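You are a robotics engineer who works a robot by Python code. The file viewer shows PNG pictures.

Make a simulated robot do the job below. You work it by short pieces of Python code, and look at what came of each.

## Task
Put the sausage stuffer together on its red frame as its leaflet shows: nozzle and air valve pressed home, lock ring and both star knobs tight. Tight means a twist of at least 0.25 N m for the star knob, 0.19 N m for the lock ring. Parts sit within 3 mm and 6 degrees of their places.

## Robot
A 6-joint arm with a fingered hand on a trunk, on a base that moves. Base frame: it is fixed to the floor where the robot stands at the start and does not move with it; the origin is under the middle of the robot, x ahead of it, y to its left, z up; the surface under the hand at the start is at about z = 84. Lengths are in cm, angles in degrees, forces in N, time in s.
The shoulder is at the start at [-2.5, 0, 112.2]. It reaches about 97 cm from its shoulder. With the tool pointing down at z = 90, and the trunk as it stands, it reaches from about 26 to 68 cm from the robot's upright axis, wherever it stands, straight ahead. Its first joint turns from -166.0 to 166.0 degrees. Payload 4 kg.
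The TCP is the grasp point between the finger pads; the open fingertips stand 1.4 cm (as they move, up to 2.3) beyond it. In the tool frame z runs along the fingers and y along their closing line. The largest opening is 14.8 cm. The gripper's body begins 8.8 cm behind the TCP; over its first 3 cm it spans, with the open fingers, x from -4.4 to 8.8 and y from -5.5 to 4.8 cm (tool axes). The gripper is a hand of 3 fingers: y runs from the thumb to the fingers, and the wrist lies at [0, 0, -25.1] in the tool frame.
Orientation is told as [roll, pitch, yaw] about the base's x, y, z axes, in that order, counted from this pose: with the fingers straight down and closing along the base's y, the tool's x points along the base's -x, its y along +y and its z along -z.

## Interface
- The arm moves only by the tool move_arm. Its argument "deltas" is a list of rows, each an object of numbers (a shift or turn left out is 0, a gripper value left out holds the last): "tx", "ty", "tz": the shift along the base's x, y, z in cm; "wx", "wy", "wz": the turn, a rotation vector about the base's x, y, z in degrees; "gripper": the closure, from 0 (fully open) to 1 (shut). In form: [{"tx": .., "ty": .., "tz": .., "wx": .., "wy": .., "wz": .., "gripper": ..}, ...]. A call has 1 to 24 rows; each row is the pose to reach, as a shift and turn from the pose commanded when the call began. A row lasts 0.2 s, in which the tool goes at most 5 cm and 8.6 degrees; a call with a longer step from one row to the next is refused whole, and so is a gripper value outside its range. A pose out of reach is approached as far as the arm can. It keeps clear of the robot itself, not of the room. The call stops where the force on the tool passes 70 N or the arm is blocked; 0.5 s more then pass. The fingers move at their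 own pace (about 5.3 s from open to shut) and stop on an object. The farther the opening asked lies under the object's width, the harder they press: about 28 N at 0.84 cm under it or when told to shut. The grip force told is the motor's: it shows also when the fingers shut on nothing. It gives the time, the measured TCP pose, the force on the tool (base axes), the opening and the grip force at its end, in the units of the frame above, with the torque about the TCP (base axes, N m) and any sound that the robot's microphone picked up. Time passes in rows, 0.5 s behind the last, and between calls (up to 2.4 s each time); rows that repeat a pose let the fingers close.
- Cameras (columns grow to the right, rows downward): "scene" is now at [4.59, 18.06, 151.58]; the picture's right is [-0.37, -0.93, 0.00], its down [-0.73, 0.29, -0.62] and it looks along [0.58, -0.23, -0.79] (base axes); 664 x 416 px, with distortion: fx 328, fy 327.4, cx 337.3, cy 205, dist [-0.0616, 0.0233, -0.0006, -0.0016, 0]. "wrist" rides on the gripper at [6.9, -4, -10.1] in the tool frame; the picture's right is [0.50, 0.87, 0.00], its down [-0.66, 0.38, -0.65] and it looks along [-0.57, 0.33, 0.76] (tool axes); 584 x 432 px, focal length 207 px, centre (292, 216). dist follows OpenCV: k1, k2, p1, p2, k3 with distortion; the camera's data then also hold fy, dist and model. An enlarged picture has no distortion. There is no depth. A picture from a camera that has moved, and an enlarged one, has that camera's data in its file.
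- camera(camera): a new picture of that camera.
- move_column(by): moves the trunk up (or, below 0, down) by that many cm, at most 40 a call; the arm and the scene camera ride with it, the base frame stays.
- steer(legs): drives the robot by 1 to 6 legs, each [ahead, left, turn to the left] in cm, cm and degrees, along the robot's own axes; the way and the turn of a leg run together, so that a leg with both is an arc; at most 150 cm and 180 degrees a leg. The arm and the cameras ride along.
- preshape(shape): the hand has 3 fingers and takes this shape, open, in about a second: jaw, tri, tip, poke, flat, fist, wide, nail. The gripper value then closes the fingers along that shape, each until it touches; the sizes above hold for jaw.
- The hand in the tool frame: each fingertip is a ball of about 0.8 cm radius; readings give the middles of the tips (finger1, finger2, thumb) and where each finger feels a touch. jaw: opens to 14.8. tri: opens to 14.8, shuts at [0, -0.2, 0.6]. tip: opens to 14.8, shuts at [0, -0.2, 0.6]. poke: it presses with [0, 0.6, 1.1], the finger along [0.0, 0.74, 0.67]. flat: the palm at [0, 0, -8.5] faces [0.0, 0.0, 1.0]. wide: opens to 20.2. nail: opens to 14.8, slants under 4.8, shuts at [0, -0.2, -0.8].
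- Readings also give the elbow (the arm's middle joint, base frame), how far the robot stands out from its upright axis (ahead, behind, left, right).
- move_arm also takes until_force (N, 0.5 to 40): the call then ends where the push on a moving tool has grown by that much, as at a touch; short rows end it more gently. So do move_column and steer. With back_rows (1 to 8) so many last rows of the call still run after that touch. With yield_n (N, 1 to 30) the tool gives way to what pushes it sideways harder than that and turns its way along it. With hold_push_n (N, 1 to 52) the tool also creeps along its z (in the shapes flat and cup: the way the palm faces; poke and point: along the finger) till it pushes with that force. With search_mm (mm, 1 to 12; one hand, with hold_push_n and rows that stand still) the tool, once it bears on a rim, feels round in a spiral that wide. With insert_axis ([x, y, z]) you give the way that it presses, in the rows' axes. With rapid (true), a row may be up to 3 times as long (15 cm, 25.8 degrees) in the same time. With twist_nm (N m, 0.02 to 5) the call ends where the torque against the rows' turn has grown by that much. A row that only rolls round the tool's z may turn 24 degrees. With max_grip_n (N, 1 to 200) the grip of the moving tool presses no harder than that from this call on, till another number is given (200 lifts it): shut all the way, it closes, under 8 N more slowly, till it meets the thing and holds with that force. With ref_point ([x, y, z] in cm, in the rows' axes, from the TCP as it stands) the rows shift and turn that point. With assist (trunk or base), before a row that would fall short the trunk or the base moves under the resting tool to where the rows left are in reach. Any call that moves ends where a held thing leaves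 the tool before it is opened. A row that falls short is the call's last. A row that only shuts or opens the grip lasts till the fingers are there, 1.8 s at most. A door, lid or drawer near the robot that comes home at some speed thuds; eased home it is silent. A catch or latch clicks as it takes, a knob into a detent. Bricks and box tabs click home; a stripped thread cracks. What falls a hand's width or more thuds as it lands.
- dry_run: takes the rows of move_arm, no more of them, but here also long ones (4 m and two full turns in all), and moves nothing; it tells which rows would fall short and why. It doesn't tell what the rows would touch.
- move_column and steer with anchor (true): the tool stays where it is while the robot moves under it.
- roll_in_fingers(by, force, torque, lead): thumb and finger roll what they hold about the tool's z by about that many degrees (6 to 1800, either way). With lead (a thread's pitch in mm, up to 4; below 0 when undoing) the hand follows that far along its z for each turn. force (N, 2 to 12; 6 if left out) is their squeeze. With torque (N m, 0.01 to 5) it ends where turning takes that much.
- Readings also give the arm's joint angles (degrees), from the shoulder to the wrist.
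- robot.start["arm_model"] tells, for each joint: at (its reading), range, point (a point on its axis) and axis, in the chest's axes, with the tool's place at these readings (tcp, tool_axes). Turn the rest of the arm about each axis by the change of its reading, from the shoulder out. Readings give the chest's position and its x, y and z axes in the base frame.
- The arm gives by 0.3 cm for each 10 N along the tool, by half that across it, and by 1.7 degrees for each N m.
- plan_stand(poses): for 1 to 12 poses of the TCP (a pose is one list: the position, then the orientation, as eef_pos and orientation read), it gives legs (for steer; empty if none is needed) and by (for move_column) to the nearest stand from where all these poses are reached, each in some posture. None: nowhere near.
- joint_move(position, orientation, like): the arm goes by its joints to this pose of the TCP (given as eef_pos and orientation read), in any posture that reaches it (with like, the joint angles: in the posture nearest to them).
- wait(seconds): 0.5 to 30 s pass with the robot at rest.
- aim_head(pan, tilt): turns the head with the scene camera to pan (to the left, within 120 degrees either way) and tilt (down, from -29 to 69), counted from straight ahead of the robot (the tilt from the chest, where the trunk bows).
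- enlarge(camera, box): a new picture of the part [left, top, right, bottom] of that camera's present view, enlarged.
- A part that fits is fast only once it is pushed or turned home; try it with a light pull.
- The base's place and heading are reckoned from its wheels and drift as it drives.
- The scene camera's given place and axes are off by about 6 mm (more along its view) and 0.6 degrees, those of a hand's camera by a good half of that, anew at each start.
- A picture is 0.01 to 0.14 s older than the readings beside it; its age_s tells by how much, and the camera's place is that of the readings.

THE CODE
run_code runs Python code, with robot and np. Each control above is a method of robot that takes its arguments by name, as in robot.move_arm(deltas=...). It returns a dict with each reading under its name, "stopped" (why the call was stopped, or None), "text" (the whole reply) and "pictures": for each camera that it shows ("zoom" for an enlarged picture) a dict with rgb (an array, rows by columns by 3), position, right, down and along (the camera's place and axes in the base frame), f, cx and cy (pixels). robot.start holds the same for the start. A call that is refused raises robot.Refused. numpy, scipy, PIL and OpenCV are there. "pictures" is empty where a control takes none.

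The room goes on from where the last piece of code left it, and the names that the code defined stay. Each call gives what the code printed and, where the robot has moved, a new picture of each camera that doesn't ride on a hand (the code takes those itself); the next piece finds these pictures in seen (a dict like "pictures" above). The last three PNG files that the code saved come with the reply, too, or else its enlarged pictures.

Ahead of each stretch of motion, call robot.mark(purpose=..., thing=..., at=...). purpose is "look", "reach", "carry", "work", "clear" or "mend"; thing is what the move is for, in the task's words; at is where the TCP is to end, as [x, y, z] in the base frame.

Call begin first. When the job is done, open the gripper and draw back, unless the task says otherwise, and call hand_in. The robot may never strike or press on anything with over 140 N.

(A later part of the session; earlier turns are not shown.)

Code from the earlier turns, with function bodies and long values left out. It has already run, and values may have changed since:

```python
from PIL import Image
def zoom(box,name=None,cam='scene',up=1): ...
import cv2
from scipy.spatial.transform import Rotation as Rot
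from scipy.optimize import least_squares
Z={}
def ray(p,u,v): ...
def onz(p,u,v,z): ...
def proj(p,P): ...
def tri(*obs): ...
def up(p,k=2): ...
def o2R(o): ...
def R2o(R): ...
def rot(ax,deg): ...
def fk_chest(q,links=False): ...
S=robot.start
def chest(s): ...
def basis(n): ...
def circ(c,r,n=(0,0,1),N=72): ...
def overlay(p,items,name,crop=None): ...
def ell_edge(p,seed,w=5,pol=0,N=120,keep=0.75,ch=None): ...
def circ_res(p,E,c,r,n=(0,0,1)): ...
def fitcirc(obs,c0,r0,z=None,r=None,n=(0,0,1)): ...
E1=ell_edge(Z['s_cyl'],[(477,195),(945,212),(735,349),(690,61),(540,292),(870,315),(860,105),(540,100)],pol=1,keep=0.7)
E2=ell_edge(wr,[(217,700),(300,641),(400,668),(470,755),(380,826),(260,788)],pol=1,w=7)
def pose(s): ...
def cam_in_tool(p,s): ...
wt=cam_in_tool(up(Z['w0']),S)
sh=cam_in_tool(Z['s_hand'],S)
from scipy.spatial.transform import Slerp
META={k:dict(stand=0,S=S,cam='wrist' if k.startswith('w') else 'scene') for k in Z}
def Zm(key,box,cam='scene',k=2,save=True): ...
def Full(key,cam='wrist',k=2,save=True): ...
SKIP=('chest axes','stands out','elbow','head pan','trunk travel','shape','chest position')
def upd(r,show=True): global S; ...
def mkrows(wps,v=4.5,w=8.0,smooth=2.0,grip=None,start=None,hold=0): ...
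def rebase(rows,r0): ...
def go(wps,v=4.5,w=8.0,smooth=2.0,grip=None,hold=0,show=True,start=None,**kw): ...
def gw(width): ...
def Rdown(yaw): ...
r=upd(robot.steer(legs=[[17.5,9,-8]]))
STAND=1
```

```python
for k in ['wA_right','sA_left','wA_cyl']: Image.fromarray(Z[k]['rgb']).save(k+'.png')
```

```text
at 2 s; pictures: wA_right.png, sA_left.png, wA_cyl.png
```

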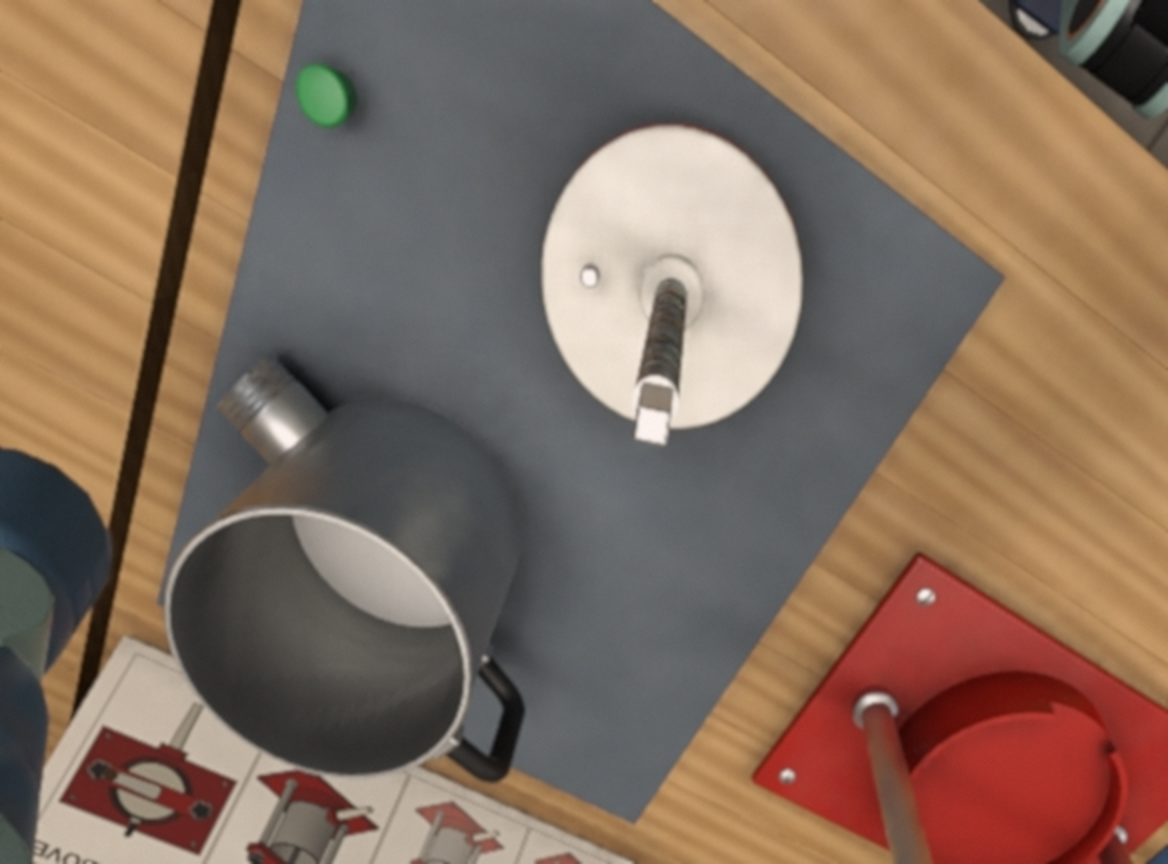

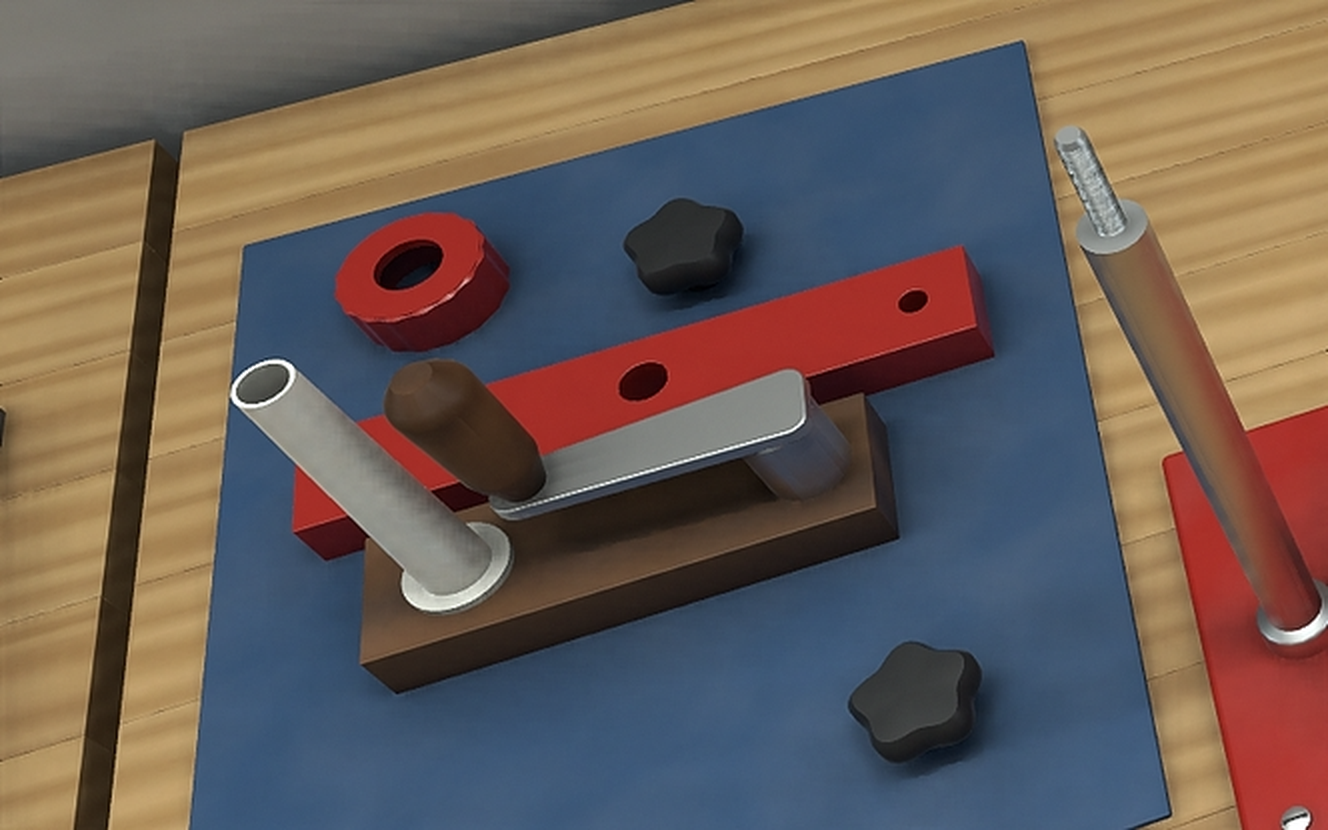

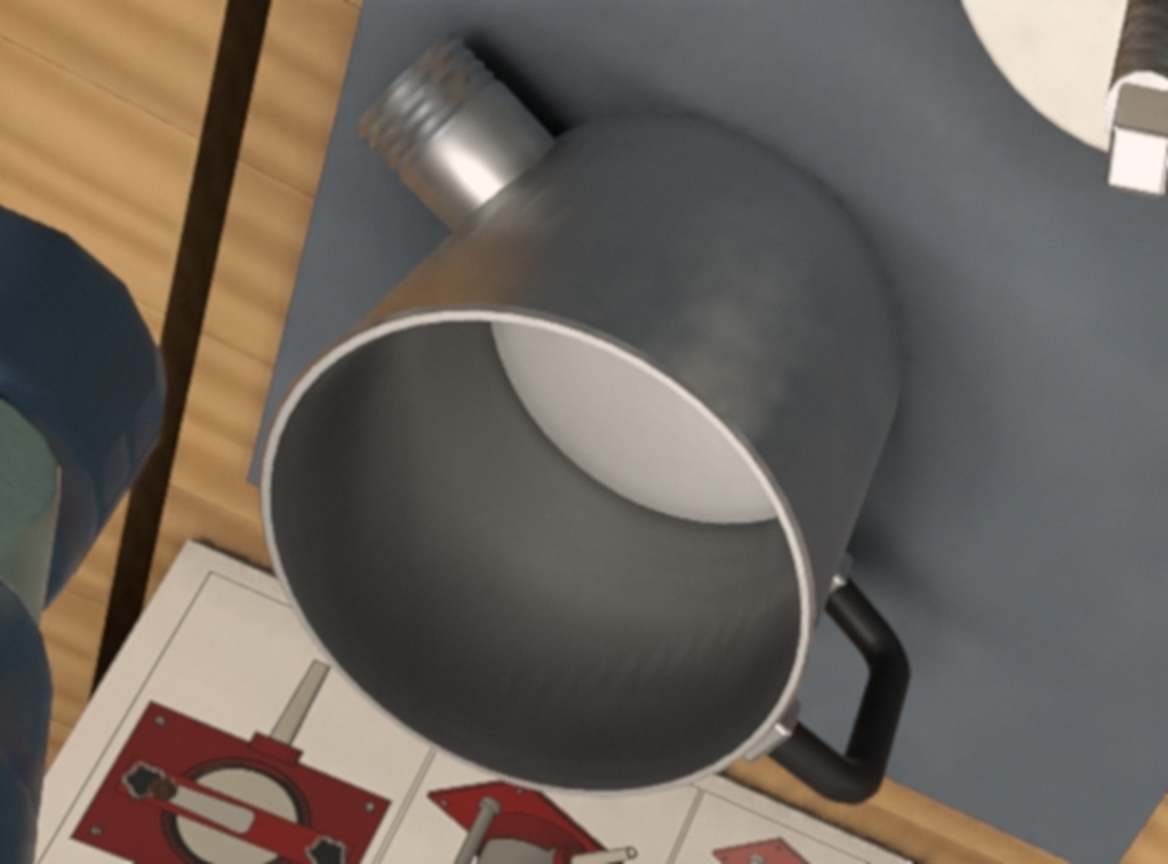

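```python
OBS=[]
def ob(key,**pts):
    for n,(u,v) in pts.items():
        OBS[:]=[o for o in OBS if not(o[0]==key and o[1]==n)]
        OBS.append((key,n,u,v))
ob('s_frame',sFL=(456,737),sFR=(974,637),sBR=(925,415),tL=(283,133),hL=(320,217),tR=(834,55),hR=(847,137),m_bFR=(369,726),m_gBL=(1022,288),m_bBR=(382,187),knob1=(198,615),knob2=(98,292),barR=(254,351))
ob('w_frame',sFL=(795,300),sFR=(492,101),sBR=(320,262),sBL=(616,426),tL=(775,799),hL=(757,718),m_bFR=(805,339),m_gBL=(134,289),m_bFL=(1095,530),m_bBL=(687,740),knob1=(808,464),knob2=(614,652),barR=(596,576),rod=(159,108),noz=(863,781),ring=(680,711))
ob('s_right',m_gFR=(1046,693),m_gFL=(420,826),m_gBL=(267,287),rod=(701,271),valve=(936,523),pin=(710,551),sFR=(224,602))
ob('w_right',m_gFR=(464,45),m_gFL=(976,463),m_gBL=(621,829),m_gBR=(187,607),rod=(640,694),valve=(402,269),pin=(619,437),sFR=(895,686),sBR=(764,809),sFL=(1127,840))
ob('s_valve',valve=(981,297),pin=(129,400))
ob('w_valve',valve=(210,189),pin=(827,666))
ob('s_left',noz=(316,216),ring=(513,187),barR=(986,271),m_bBL=(369,164),m_bBR=(1156,52),m_bFR=(1140,770),knob1=(910,621),knob2=(778,189),sFL=(1255,785))
ob('w_left',noz=(911,700),ring=(546,560),barR=(375,289),barC=(573,385),tL=(736,741),hL=(702,578),m_bBL=(556,618))
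ob('sA_frame',sFL=(515,748),sFR=(1016,569),tL=(337,212),hL=(371,284),tR=(895,57),hR=(901,130),m_bFR=(416,743),m_bBR=(301,138),m_gBL=(968,181),m_gFL=(1288,811),knob1=(214,650),barR=(215,342))
ob('wA_frame',sFR=(486,85),sBR=(315,308),sFL=(829,297),sBL=(638,472),tR=(520,617),hR=(500,538),tL=(907,786),hL=(868,709),m_bFR=(838,349),m_bBR=(424,712),m_bBL=(724,832),m_gBL=(127,366),knob1=(850,492),knob2=(648,733),barR=(626,648),barC=(733,694),barL=(831,737),ring=(721,795))
ob('sA_right',m_gFR=(1075,594),m_gFL=(544,811),m_gBL=(265,263),rod=(817,291),valve=(946,441),pin=(761,499),sFR=(308,600),tR=(202,155))
ob('wA_right',m_gFL=(1004,277),m_gBL=(636,823),m_gBR=(158,602),rod=(652,427),valve=(323,96),pin=(589,276),sFR=(926,597),sBR=(787,776))
ob('sA_left',noz=(264,384),ring=(408,265),barR=(913,301),barC=(643,381),m_bBL=(244,246),m_bBR=(1023,41),m_bFR=(1170,815),knob1=(911,693),knob2=(682,238),tL=(1070,136),hL=(1112,227))
FR0=dict(x=67,y=17,yaw=-8,zm=82.6,a=7.1,b=11.0,zs=83.5,d=9.4,zt=109.1,zh=105.5)
def framept(n,F):
    c,s=np.cos(np.radians(F['yaw'])),np.sin(np.radians(F['yaw']))
    sg=1 if n[-1]=='L' else -1
    if n[0]=='s': u,v,z=(F['a'] if n[1]=='B' else -F['a']),sg*F['b'],F['zs']
    else: u,v,z=0,sg*F['d'],F['zt'] if n[0]=='t' else F['zh']
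    return np.array([F['x']+c*u-s*v,F['y']+s*u+c*v,z])
FP=('sFL','sFR','sBL','sBR','tL','tR','hL','hR')
def apply_cam(p,m,st=None,vw=None):
    C=np.array([p['right'],p['down'],p['along']]).T
    pos=p['position']+C@m[:3];C=C@cv2.Rodrigues(np.radians(m[3:6]))[0]
    if vw is not None: pos=pos+vw[:3];C=cv2.Rodrigues(np.radians(vw[3:]))[0]@C
    if st is not None:
        Rz=cv2.Rodrigues(np.radians([0,0,st[2]]))[0];o=np.array([20,20,0.]);pos=Rz@(pos-o)+o+[st[0],st[1],0];C=Rz@C
    q=dict(p);q['position']=pos;q['right'],q['down'],q['along']=C.T;return q
def vkey(k): return (META[k]['cam'],META[k]['S']['t'])
CAL=None
def BA(verbose=True,vs=(0.04,0.05),ss=(0.7,0.7)):
    global CAL,F,L
    names=sorted({o[1] for o in OBS if o[1] not in FP and (o[1].startswith('m_') or len({vkey(q[0]) for q in OBS if q[1]==o[1]})>1)})
    obs=[o for o in OBS if o[1] in FP or o[1] in names]
    keys=sorted({o[0] for o in obs});views=sorted({vkey(k) for k in keys});stands=sorted({META[k]['stand'] for k in keys}-{STAND})
    L0=[]
    for n in names:
        oo=[(Z[o[0]],o[2],o[3]) for o in obs if o[1]==n]
        L0.append(onz(*oo[0],82.6) if n.startswith('m_') else tri(*oo)[0])
    fk=list(FR0);x0=np.r_[np.zeros(12+3*len(stands)+6*len(views)),[FR0[k] for k in fk],np.ravel(L0)]
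    def un(x):
        i=12;st={s:x[i+3*j:i+3*j+3] for j,s in enumerate(stands)};i+=3*len(stands)
        vw={s:x[i+6*j:i+6*j+6] for j,s in enumerate(views)};i+=6*len(views)
        F=dict(zip(fk,x[i:i+len(fk)]));i+=len(fk)
        L={n:x[i+3*j:i+3*j+3] for j,n in enumerate(names)}
        for n in FP: L[n]=framept(n,F)
        return dict(scene=x[:6],wrist=x[6:12],st=st,vw=vw),F,L
    by={k:[o for o in obs if o[0]==k] for k in keys}
    def f(x):
        C,F,L=un(x);res=[]
        for k in keys:
            q=apply_cam(Z[k],C[META[k]['cam']],C['st'].get(META[k]['stand']),C['vw'][vkey(k)])
            res.append((proj(q,np.array([L[o[1]] for o in by[k]]))-[o[2:] for o in by[k]]).ravel()/1.0)
        res+=[C['scene']/[.6,.6,.9,.6,.6,.6],C['wrist']/[.3,.3,.45,.35,.35,.35]]
        res+=[s/[ss[0],ss[0],ss[1]] for s in C['st'].values()]+[v/np.repeat(vs,3) for v in C['vw'].values()]
        res.append([(L[n][2]-F['zm'])/0.02 for n in names if n.startswith('m_')])
        return np.concatenate(res)
    s=least_squares(f,x0,max_nfev=8);s=least_squares(f,s.x,loss='soft_l1',f_scale=2,max_nfev=8)
    CAL,F,L=un(s.x);sd=np.sqrt(np.diag(np.linalg.inv(s.jac.T@s.jac)));SD=un(sd)
    n=2*len(obs);e=s.fun[:n].reshape(-1,2)
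    print('rms',e.std().round(2),[(o[0],o[1],x.round(1)) for o,x in zip([o for k in keys for o in by[k]],e) if np.abs(x).max()>2.5])
    print({k:round(float(v),2) for k,v in F.items()})
    if verbose:
        print('sd',{k:round(float(v),2) for k,v in SD[1].items()})
        print('scene',CAL['scene'],SD[0]['scene']);print('wrist',CAL['wrist'],SD[0]['wrist']);print(CAL['st'])
        print({k:v.round(2).tolist() for k,v in L.items() if k not in FP and not k.startswith('m_')})
def C_(k):
    return apply_cam(Z[k],CAL[META[k]['cam']],CAL['st'].get(META[k]['stand']),CAL['vw'].get(vkey(k)))
BA()
E9=ell_edge(Z['wA_cyl'],[(272,490),(330,360),(490,321),(680,400),(801,610),(750,740),(620,790),(400,720)],pol=1,w=6)
print(fitcirc([(C_('s_cyl'),E1),(C_('w_right'),E2),(C_('wA_cyl'),E9)],[66,-21,98],6))
```

```text
rms 0.81 [('wA_frame', 'knob2', array([-0.4,  2.6])), ('w_frame', 'tL', array([1.1, 3.3])), ('w_frame', 'hL', array([1.9, 2.9])), ('w_valve', 'pin', array([ 0.5, -3.6]))]
{'x': 65.55, 'y': 16.19, 'yaw': -8.65, 'zm': 83.85, 'a': 6.87, 'b': 10.94, 'zs': 84.74, 'd': 9.3, 'zt': 109.99, 'zh': 106.38}
sd {'x': 0.56, 'y': 0.52, 'yaw': 0.31, 'zm': 0.97, 'a': 0.12, 'b': 0.19, 'zs': 0.96, 'd': 0.16, 'zt': 0.58, 'zh': 0.63}
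scene [ 0.026 -0.452 -0.454 -0.373  0.54   0.465] [0.471 0.373 0.633 0.069 0.199 0.246]
wrist [ 0.048 -0.091  0.134  0.03   0.281 -0.097] [0.293 0.279 0.4   0.064 0.206 0.235]
{0: array([-0.029, -0.087, -0.118])}
{'barC': [87.23, 42.06, 86.0], 'barR': [85.9, 32.89, 85.97], 'knob1': [70.14, 37.05, 85.92], 'knob2': [93.1, 39.49, 86.02], 'noz': [82.19, 48.78, 97.3], 'pin': [49.02, -15.15, 87.71], 'ring': [96.97, 48.45, 86.08], 'rod': [48.33, -11.67, 106.65], 'valve': [47.29, -26.83, 86.3]}
(array([ 64.062, -20.976,  99.084,   5.899]), 0.020471747647937022)
at 2 s; pictures: none, as the robot has not moved
```

```python
robot.mark(purpose='reach',thing='cylinder',at=[64.1,-21,97.5])
go([([64.1,-21,112],Rdown(-32)),([64.1,-21,105],None)])
Full('wA1')
```

```text
t: 4.4 | eef_pos: [63.91, -21.1, 104.98] | orientation: [0.0, 0.3, -32.0] | contact_force: [0.0, -0.2, 0.0] | ft_torque: [0.03, -0.04, 0.01] | grip_width: 14.81 | finger_force: 0.1 | fingertips: [[7.07, 4.1, 0.58], [-7.06, 4.15, 0.61], [0.0, -8.2, 0.59]] | joint angles: [24.1, 26.4, 0.0, 81.5, 3.5, 65.3, -91.6] | joints allow a turn about the tool's z of: [260.0, -80.0] | robot x, y, heading: [17.91, 7.97, -8.1]
at 4 s; pictures: scene, wA1.png
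```

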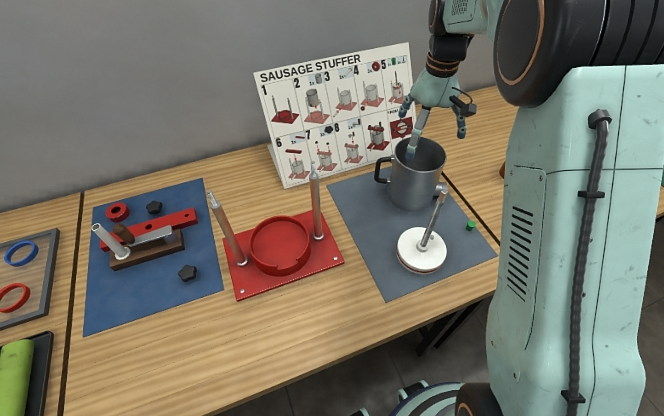

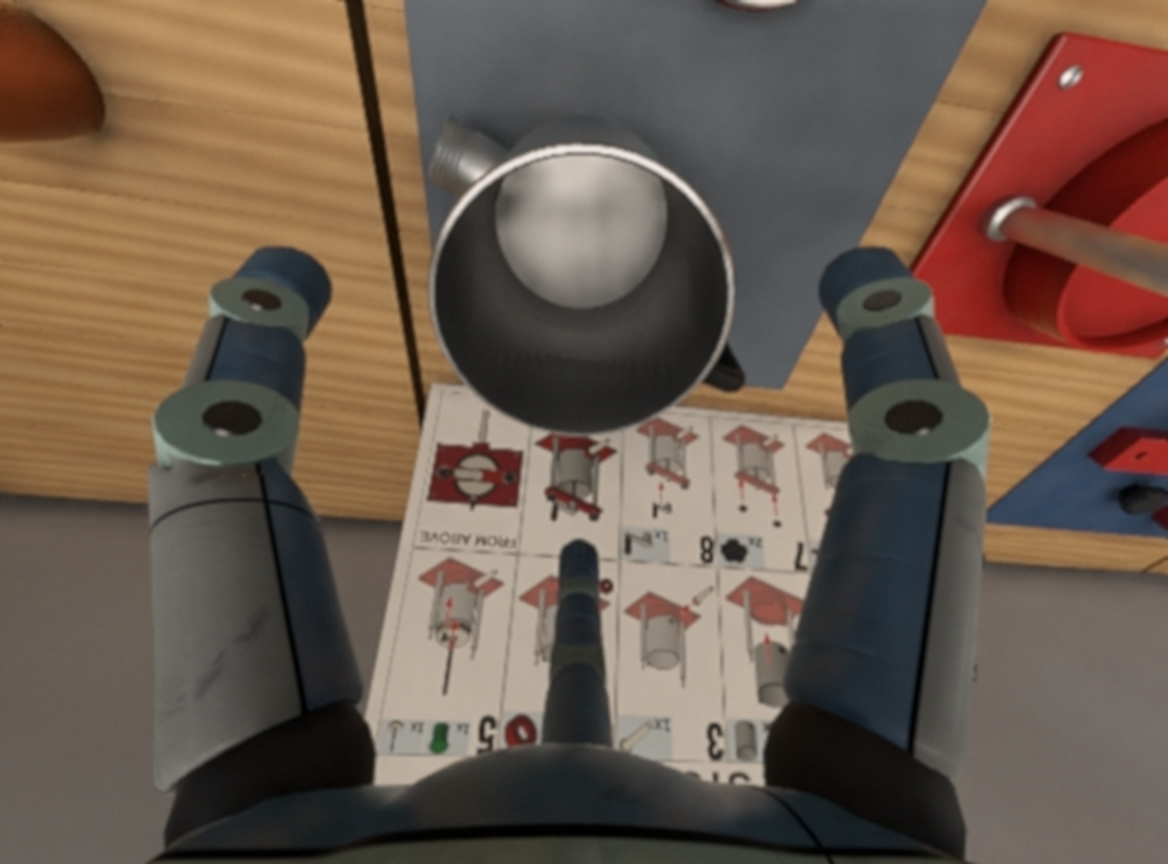

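```python
Zm('wA1_cyl',[200,45,400,225],'wrist')
Zm('wA1_fr',[470,10,584,270],'wrist')
Zm('sA1_hand',[375,60,495,175])
```

```text
at 4 s; pictures: wA1_cyl.png, wA1_fr.png, sA1_hand.png
```

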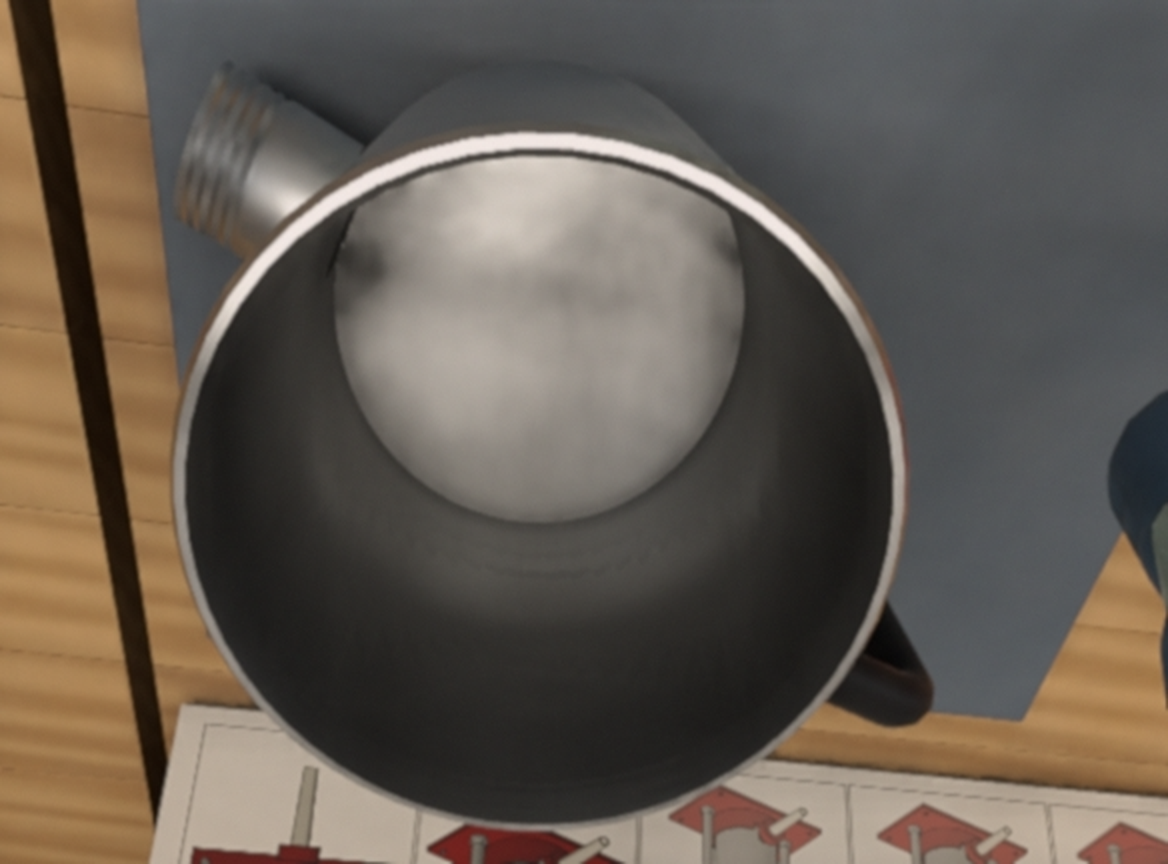

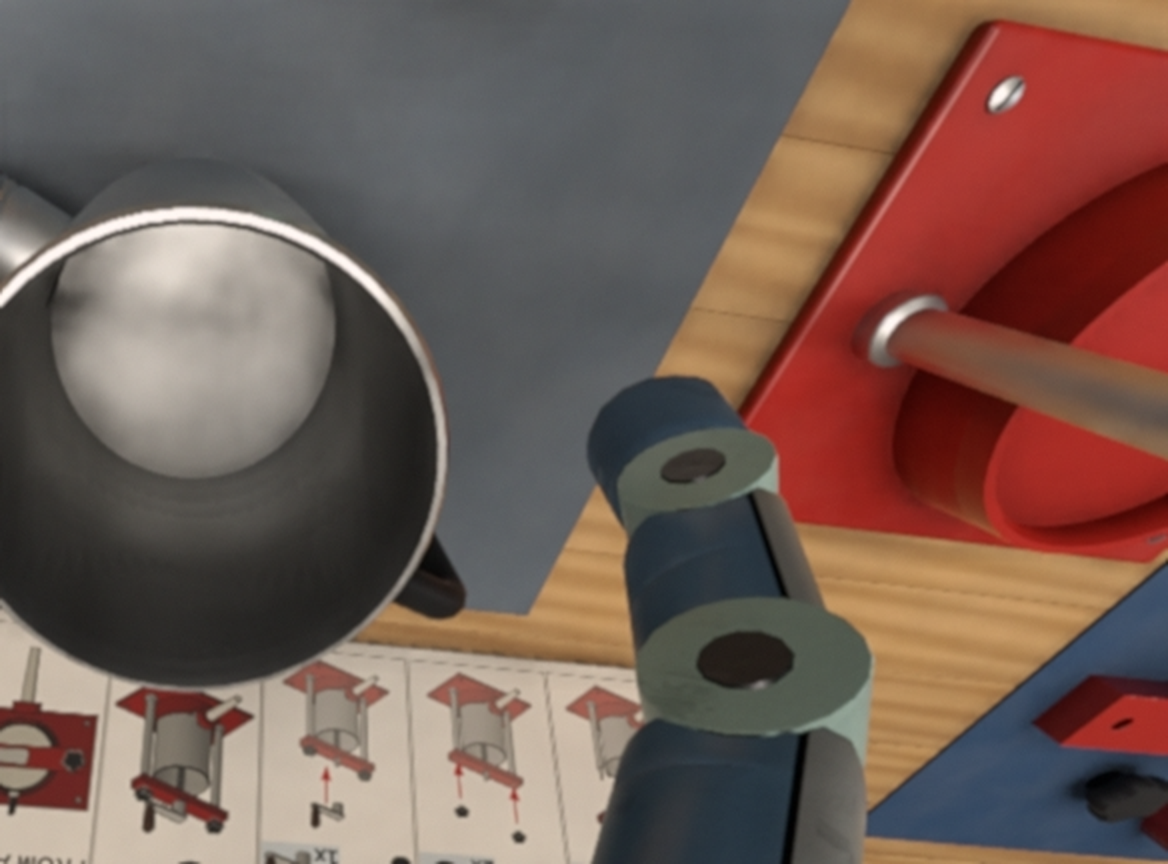

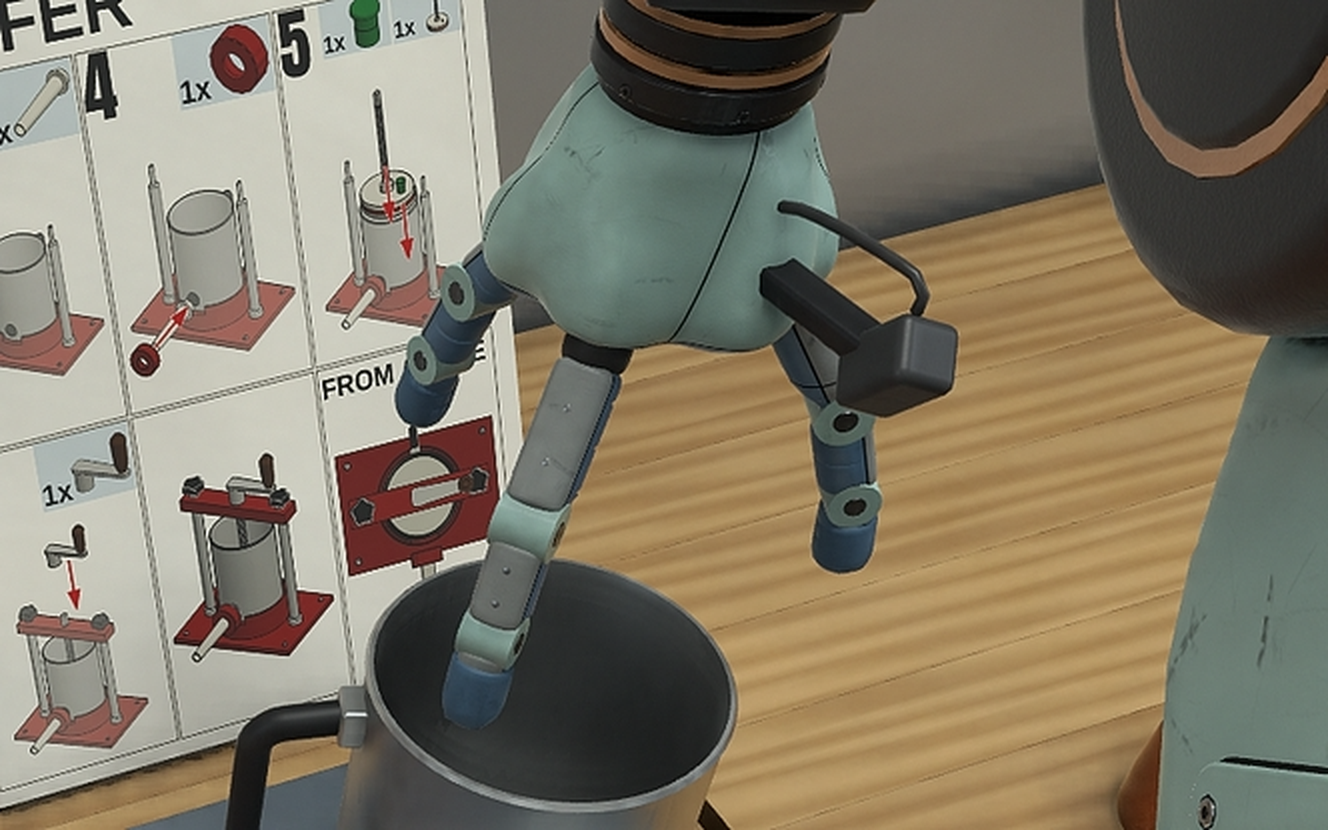

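```python
COBS=[]
def cob(key,name,E,n=12):
    E=np.array(E,float);E=E[np.linspace(0,len(E)-1,min(n,len(E))).astype(int)]
    COBS[:]=[c for c in COBS if not(c[0]==key and c[1]==name)];COBS.append((key,name,E))
CIRC0={}
FR0.update(r2=6.8,z2=-4.9,w2=.9,r3=7.95,z3=-1.7,w3=.85,x=65.5,y=16.2,zm=83.9,zs=84.8,zt=110,zh=106.4)
def handpt(n,F):
    az=np.radians({'t':-90,'1':30,'2':150}[n[1]]);j=n[2];sg=1 if n[3]=='p' else -1
    return np.array([np.cos(az),np.sin(az),0])*F['r'+j]+np.array([-np.sin(az),np.cos(az),0])*sg*F['w'+j]+[0,0,F['z'+j]]
def BA(verbose=True,vs=(0.04,0.05),ss=(0.7,0.7)):
    global CAL,F,L,CIRC
    names=sorted({o[1] for o in OBS if o[1] not in FP and o[1][0]!='H' and (o[1].startswith('m_') or len({vkey(q[0]) for q in OBS if q[1]==o[1]})>1)})
    obs=[o for o in OBS if o[1] in FP or o[1] in names or o[1][0]=='H']
    keys=sorted({o[0] for o in obs}|{c[0] for c in COBS});views=sorted({vkey(k) for k in keys});stands=sorted({META[k]['stand'] for k in keys}-{STAND})
    cn=sorted({c[1] for c in COBS});L0=[]
    for n in names:
        oo=[(C_(o[0]),o[2],o[3]) for o in obs if o[1]==n]
        L0.append(onz(*oo[0],83.9) if n.startswith('m_') else tri(*oo)[0])
    fk=list(FR0);x0=np.r_[CAL['scene'],CAL['wrist'],np.zeros(3*len(stands)+6*len(views)),[FR0[k] for k in fk],np.ravel(L0),np.ravel([CIRC0[c] for c in cn])]
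    def un(x):
        i=12;st={s:x[i+3*j:i+3*j+3] for j,s in enumerate(stands)};i+=3*len(stands)
        vw={s:x[i+6*j:i+6*j+6] for j,s in enumerate(views)};i+=6*len(views)
        F=dict(zip(fk,x[i:i+len(fk)]));i+=len(fk)
        L={n:x[i+3*j:i+3*j+3] for j,n in enumerate(names)};i+=3*len(names)
        for n in FP: L[n]=framept(n,F)
        return dict(scene=x[:6],wrist=x[6:12],st=st,vw=vw),F,L,{c:x[i+4*j:i+4*j+4] for j,c in enumerate(cn)}
    by={k:[o for o in obs if o[0]==k] for k in keys};uv={k:np.array([o[2:] for o in by[k]]) for k in keys}
    hp={k:pose(META[k]['S']) for k in keys}
    def f(x):
        C,F,L,CC=un(x);res=[];Q={}
        for k in keys:
            q=Q[k]=apply_cam(Z[k],C[META[k]['cam']],C['st'].get(META[k]['stand']),C['vw'][vkey(k)])
            if not by[k]: continue
            e=proj(q,np.array([L.get(o[1],L['tL']) for o in by[k]]))
            hi=[i for i,o in enumerate(by[k]) if o[1][0]=='H']
            if hi:
                q2=apply_cam(Z[k],C[META[k]['cam']],None,C['vw'][vkey(k)] if META[k]['cam']=='scene' else None)
                e[hi]=proj(q2,np.array([hp[k][0]+hp[k][1]@handpt(by[k][i][1],F) for i in hi]))
            res.append((e-uv[k]).ravel())
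        for k,c,E in COBS: res.append(circ_res(Q[k],E,CC[c][:3],CC[c][3])/0.03)
        res+=[C['scene']/[.6,.6,.9,.6,.6,.6],C['wrist']/[.3,.3,.45,.35,.35,.35]]
        res+=[s/[ss[0],ss[0],ss[1]] for s in C['st'].values()]+[v/np.repeat(vs,3) for v in C['vw'].values()]
        res.append([(L[n][2]-F['zm'])/0.02 for n in names if n.startswith('m_')])
        return np.concatenate(res)
    s=least_squares(f,x0,max_nfev=5);s=least_squares(f,s.x,loss='soft_l1',f_scale=2,max_nfev=6)
    CAL,F,L,CIRC=un(s.x);sd=np.sqrt(np.diag(np.linalg.pinv(s.jac.T@s.jac)));SD=un(sd)
    n=2*len(obs);e=s.fun[:n].reshape(-1,2)
    print('rms',e.std().round(2),[(o[0],o[1],x.round(1).tolist()) for o,x in zip([o for k in keys for o in by[k]],e) if np.abs(x).max()>3.5])
    print({k:round(float(v),2) for k,v in F.items()})
    if verbose:
        print('sd',{k:round(float(v),2) for k,v in SD[1].items() if k in('x','y','yaw','zm','zt')})
        print('scene',CAL['scene'],SD[0]['scene']);print('wrist',CAL['wrist'],SD[0]['wrist']);print(CAL['st'])
        print({k:v.round(2).tolist() for k,v in L.items() if k not in FP and not k.startswith('m_')},CIRC)
Z['w00']=up(Z['w0']);META['w00']=META['w0']
ob('w00',Ht3p=(261,300),Ht2p=(232,418),H13m=(881,300),H12m=(913,416))
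ob('s_hand',Ht3p=(705,416),Ht2p=(729,313),H23m=(171,382),H22m=(234,281),H12p=(504,499),H13p=(462,651))
ob('sA1_hand',Ht3p=(855,507),Ht2p=(843,422),H23m=(419,361),H22m=(456,292),H13m=(518,644),H12m=(559,535))
ob('wA1_fr',sFR=(1006,94),H13m=(693,466),H12m=(746,660),barR=(1123,723),m_gBL=(527,613),m_bBR=(845,836))
OBS[:]=[o for o in OBS if not (o[0]=='wA1_fr' and o[1]=='m_bBR')]
ob('wA1_cyl',m_gBL=(1022,720),m_gBR=(208,637),leafBR=(204,724))
ob('wA_cyl',leafBR=(210,572),m_gBR=(246,481))
E10=ell_edge(Z['wA1_cyl'],[(186,480),(260,280),(540,150),(800,265),(892,490),(800,715),(540,822),(270,715)],pol=1,w=6)
CIRC0['cyl0']=[64,-21,99,5.9]
for k,E in [('s_cyl',E1),('w_right',E2),('wA_cyl',E9),('wA1_cyl',E10)]: cob(k,'cyl0',E)
import time;t=time.time();BA();print(time.time()-t)
c=CIRC['cyl0'][:3]
def cylitems(c,az,ro=9.3,zo=12.7):
    dv=np.array([np.cos(np.radians(az)),np.sin(np.radians(az)),0]);dn=np.array([0,0,-1.])
    return [circ(c,5.9),circ(c+15.1*dn,6.05),circ(c+zo*dn+dv*ro,1.75,dv),
      np.array([c+z*dn-dv*9.6 for z in np.arange(2,9.5,.3)]+[c+1.7*dn-dv*r for r in np.arange(6.2,9.6,.3)]+[c+9.7*dn-dv*r for r in np.arange(6.2,9.6,.3)])]
it=cylitems(c,-121.5)
overlay(C_('wA1_cyl'),it,'a.png');overlay(C_('wA_cyl'),it,'b.png',crop=(230,0,950,830));overlay(C_('s_cyl'),it,'c.png',crop=(280,30,1030,800))
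```

```text
rms 1.11 [('w00', 'H13m', [4.9, 1.4]), ('w00', 'H12m', [2.3, 4.2]), ('wA1_fr', 'H12m', [-7.8, -2.8]), ('w_valve', 'valve', [-0.5, 5.2])]
{'x': 65.02, 'y': 15.68, 'yaw': -8.81, 'zm': 84.65, 'a': 6.78, 'b': 10.79, 'zs': 85.53, 'd': 9.18, 'zt': 110.43, 'zh': 106.87, 'r2': 6.63, 'z2': -5.09, 'w2': 0.91, 'r3': 7.82, 'z3': -1.9, 'w3': 0.84}
sd {'x': 0.06, 'y': 0.08, 'yaw': 0.08, 'zm': 0.36, 'zt': 0.35}
scene [ 0.442 -0.582 -0.161 -0.374  0.605  0.579] [0.075 0.225 0.291 0.051 0.059 0.061]
wrist [ 0.077 -0.198 -0.066  0.025  0.255  0.022] [0.018 0.226 0.262 0.05  0.061 0.057]
{0: array([ 0.119, -0.004, -0.146])}
{'barC': [86.46, 41.16, 86.79], 'barR': [85.14, 32.12, 86.74], 'knob1': [69.59, 36.25, 86.71], 'knob2': [92.24, 38.6, 86.81], 'leafBR': [75.52, -33.17, 86.47], 'noz': [81.52, 47.8, 97.92], 'pin': [48.63, -15.18, 88.49], 'ring': [96.09, 47.44, 86.86], 'rod': [47.97, -11.76, 107.11], 'valve': [46.88, -26.68, 87.11]} {'cyl0': array([ 63.421, -20.95 ,  99.706,   5.806])}
1.2708420753479004
at 4 s; pictures: a.png, b.png, c.png
```

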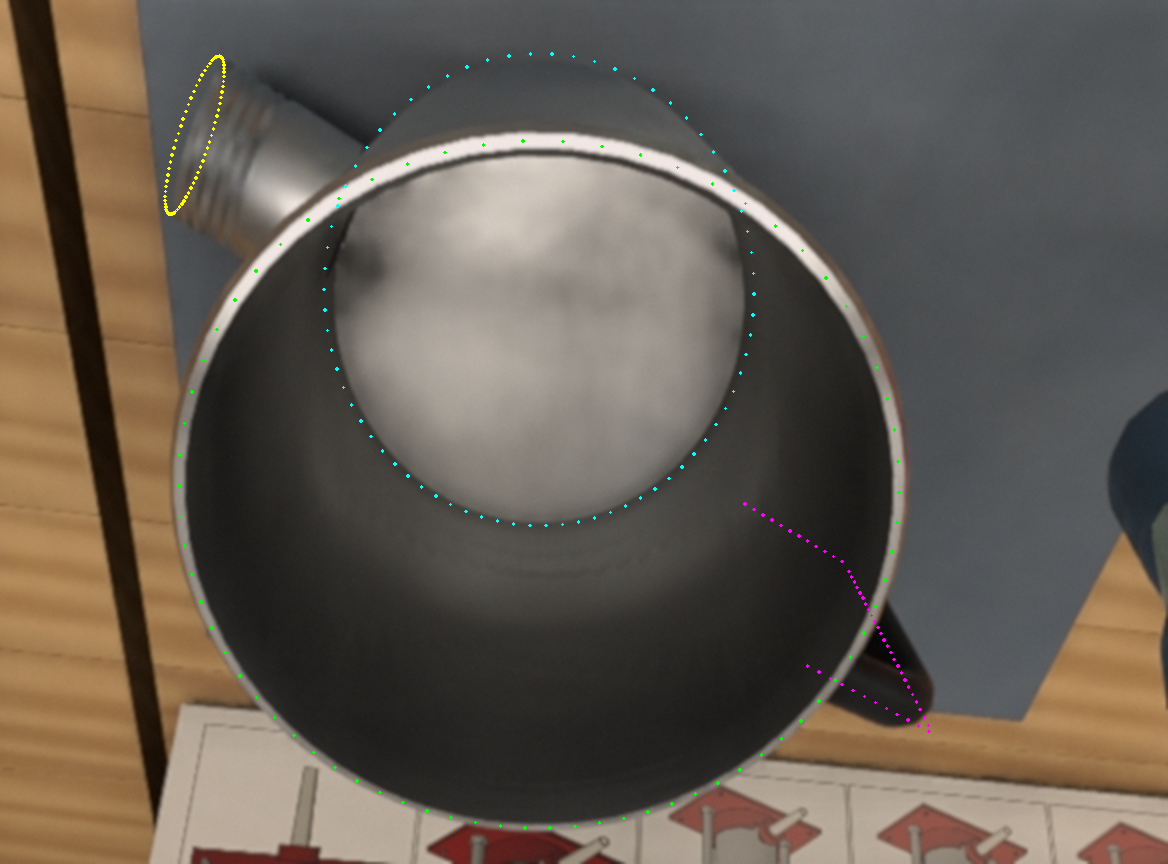

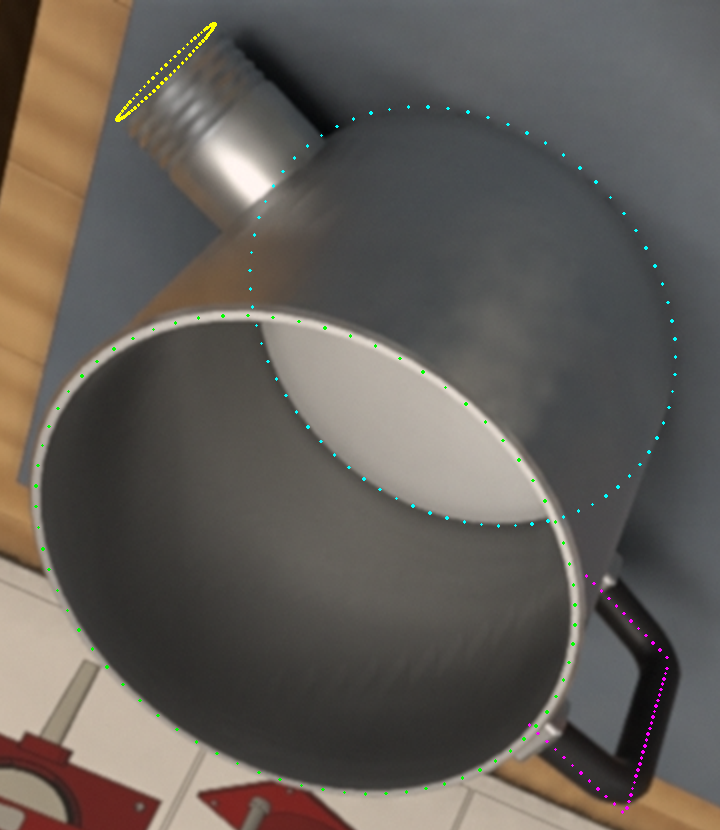

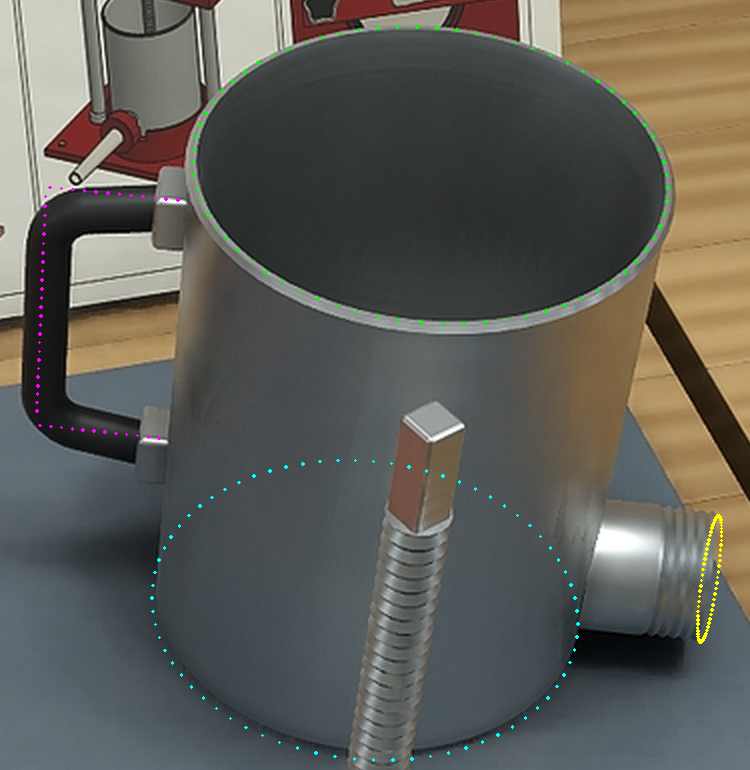

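```python
go([([63.55,-20.95,102],Rdown(-30.5)),([63.55,-20.95,98.2],None)],v=3,show=False)
r=upd(robot.move_arm(deltas=[{'gripper':gw(10.5)}]*2))
```

```text
t: 7.2 | eef_pos: [63.71, -20.9, 98.28] | orientation: [-0.1, -0.2, -30.4] | contact_force: [1.0, 0.7, -0.4] | mean force: [0.08, 0.39, 0.22] | ft_torque: [-0.07, 0.0, 0.05] | grip_width: 11.39 | finger_force: 28.0 | fingertips: [[5.64, 3.22, 0.56], [-5.39, 3.15, 0.58], [-0.09, -6.59, 0.7]] | touch: [[5.14, 3.07, 0.64], [-4.98, 2.9, 0.7], [0.12, -6.1, 0.19]] | joint angles: [23.7, 29.8, 0.0, 87.5, 3.6, 55.4, -93.3] | joints allow a turn about the tool's z of: [260.0, -80.0] | robot x, y, heading: [17.91, 7.97, -8.1]
at 7 s; pictures: scene
```

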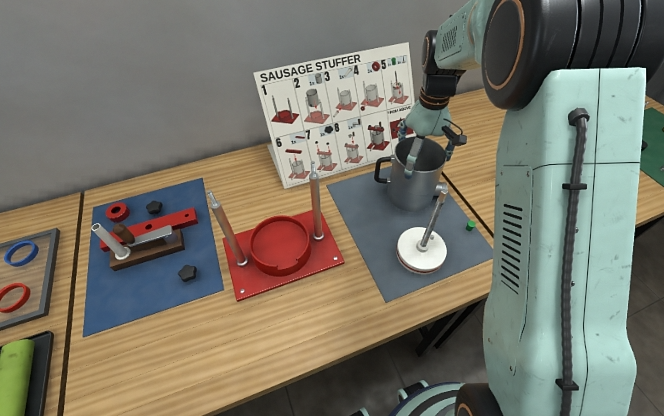

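```python
S_cylgrip=S
Zm('wA2_cyl',[150,100,440,330],'wrist',save=False)
robot.mark(purpose='carry',thing='cylinder',at=[65.1,15.7,102])
wp=[([63.7,-20.9,103],None),([63.7,-19,118],Rdown(-52)),([64.2,-9,126.8],Rdown(-72)),([65.1,15.7,126.8],Rdown(-99))]
r=go(wp,smooth=2.5)
if not r['stopped']: r=go([([65.1,15.7,106],Rdown(-99))],smooth=2.5)
Full('wA3')
Zm('sA3',[190,130,370,305])
```

```text
t: 11.0 | eef_pos: [64.99, 15.85, 126.61] | orientation: [0.2, -0.2, -99.1] | contact_force: [-0.4, 0.1, -6.4] | ft_torque: [0.01, 0.0, 0.02] | grip_width: 11.38 | finger_force: 27.8 | fingertips: [[5.73, 3.17, 0.6], [-5.45, 3.08, 0.74], [-0.01, -6.63, 0.64]] | touch: [[5.31, 2.99, 0.6], [-5.01, 2.92, 0.61], [0.13, -6.12, 0.12]] | joint angles: [-19.3, 11.5, 0.0, 68.6, -2.8, 92.4, 20.0] | joints allow a turn about the tool's z of: [150.0, -190.0] | robot x, y, heading: [17.91, 7.97, -8.1]
t: 13.6 | eef_pos: [65.16, 15.65, 106.2] | orientation: [-0.4, 0.1, -99.1] | contact_force: [-0.3, 0.2, -6.4] | ft_torque: [-0.05, -0.01, 0.01] | grip_width: 11.38 | finger_force: 27.9 | fingertips: [[5.73, 3.17, 0.6], [-5.45, 3.08, 0.74], [-0.01, -6.63, 0.64]] | touch: [[5.31, 3.01, 0.57], [-4.99, 2.91, 0.63], [0.06, -6.23, 0.07]] | joint angles: [-17.7, 16.1, 0.0, 95.9, -2.6, 61.0, 19.7] | joints allow a turn about the tool's z of: [150.0, -190.0] | robot x, y, heading: [17.91, 7.97, -8.1]
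at 14 s; pictures: scene, wA3.png, sA3.png
```

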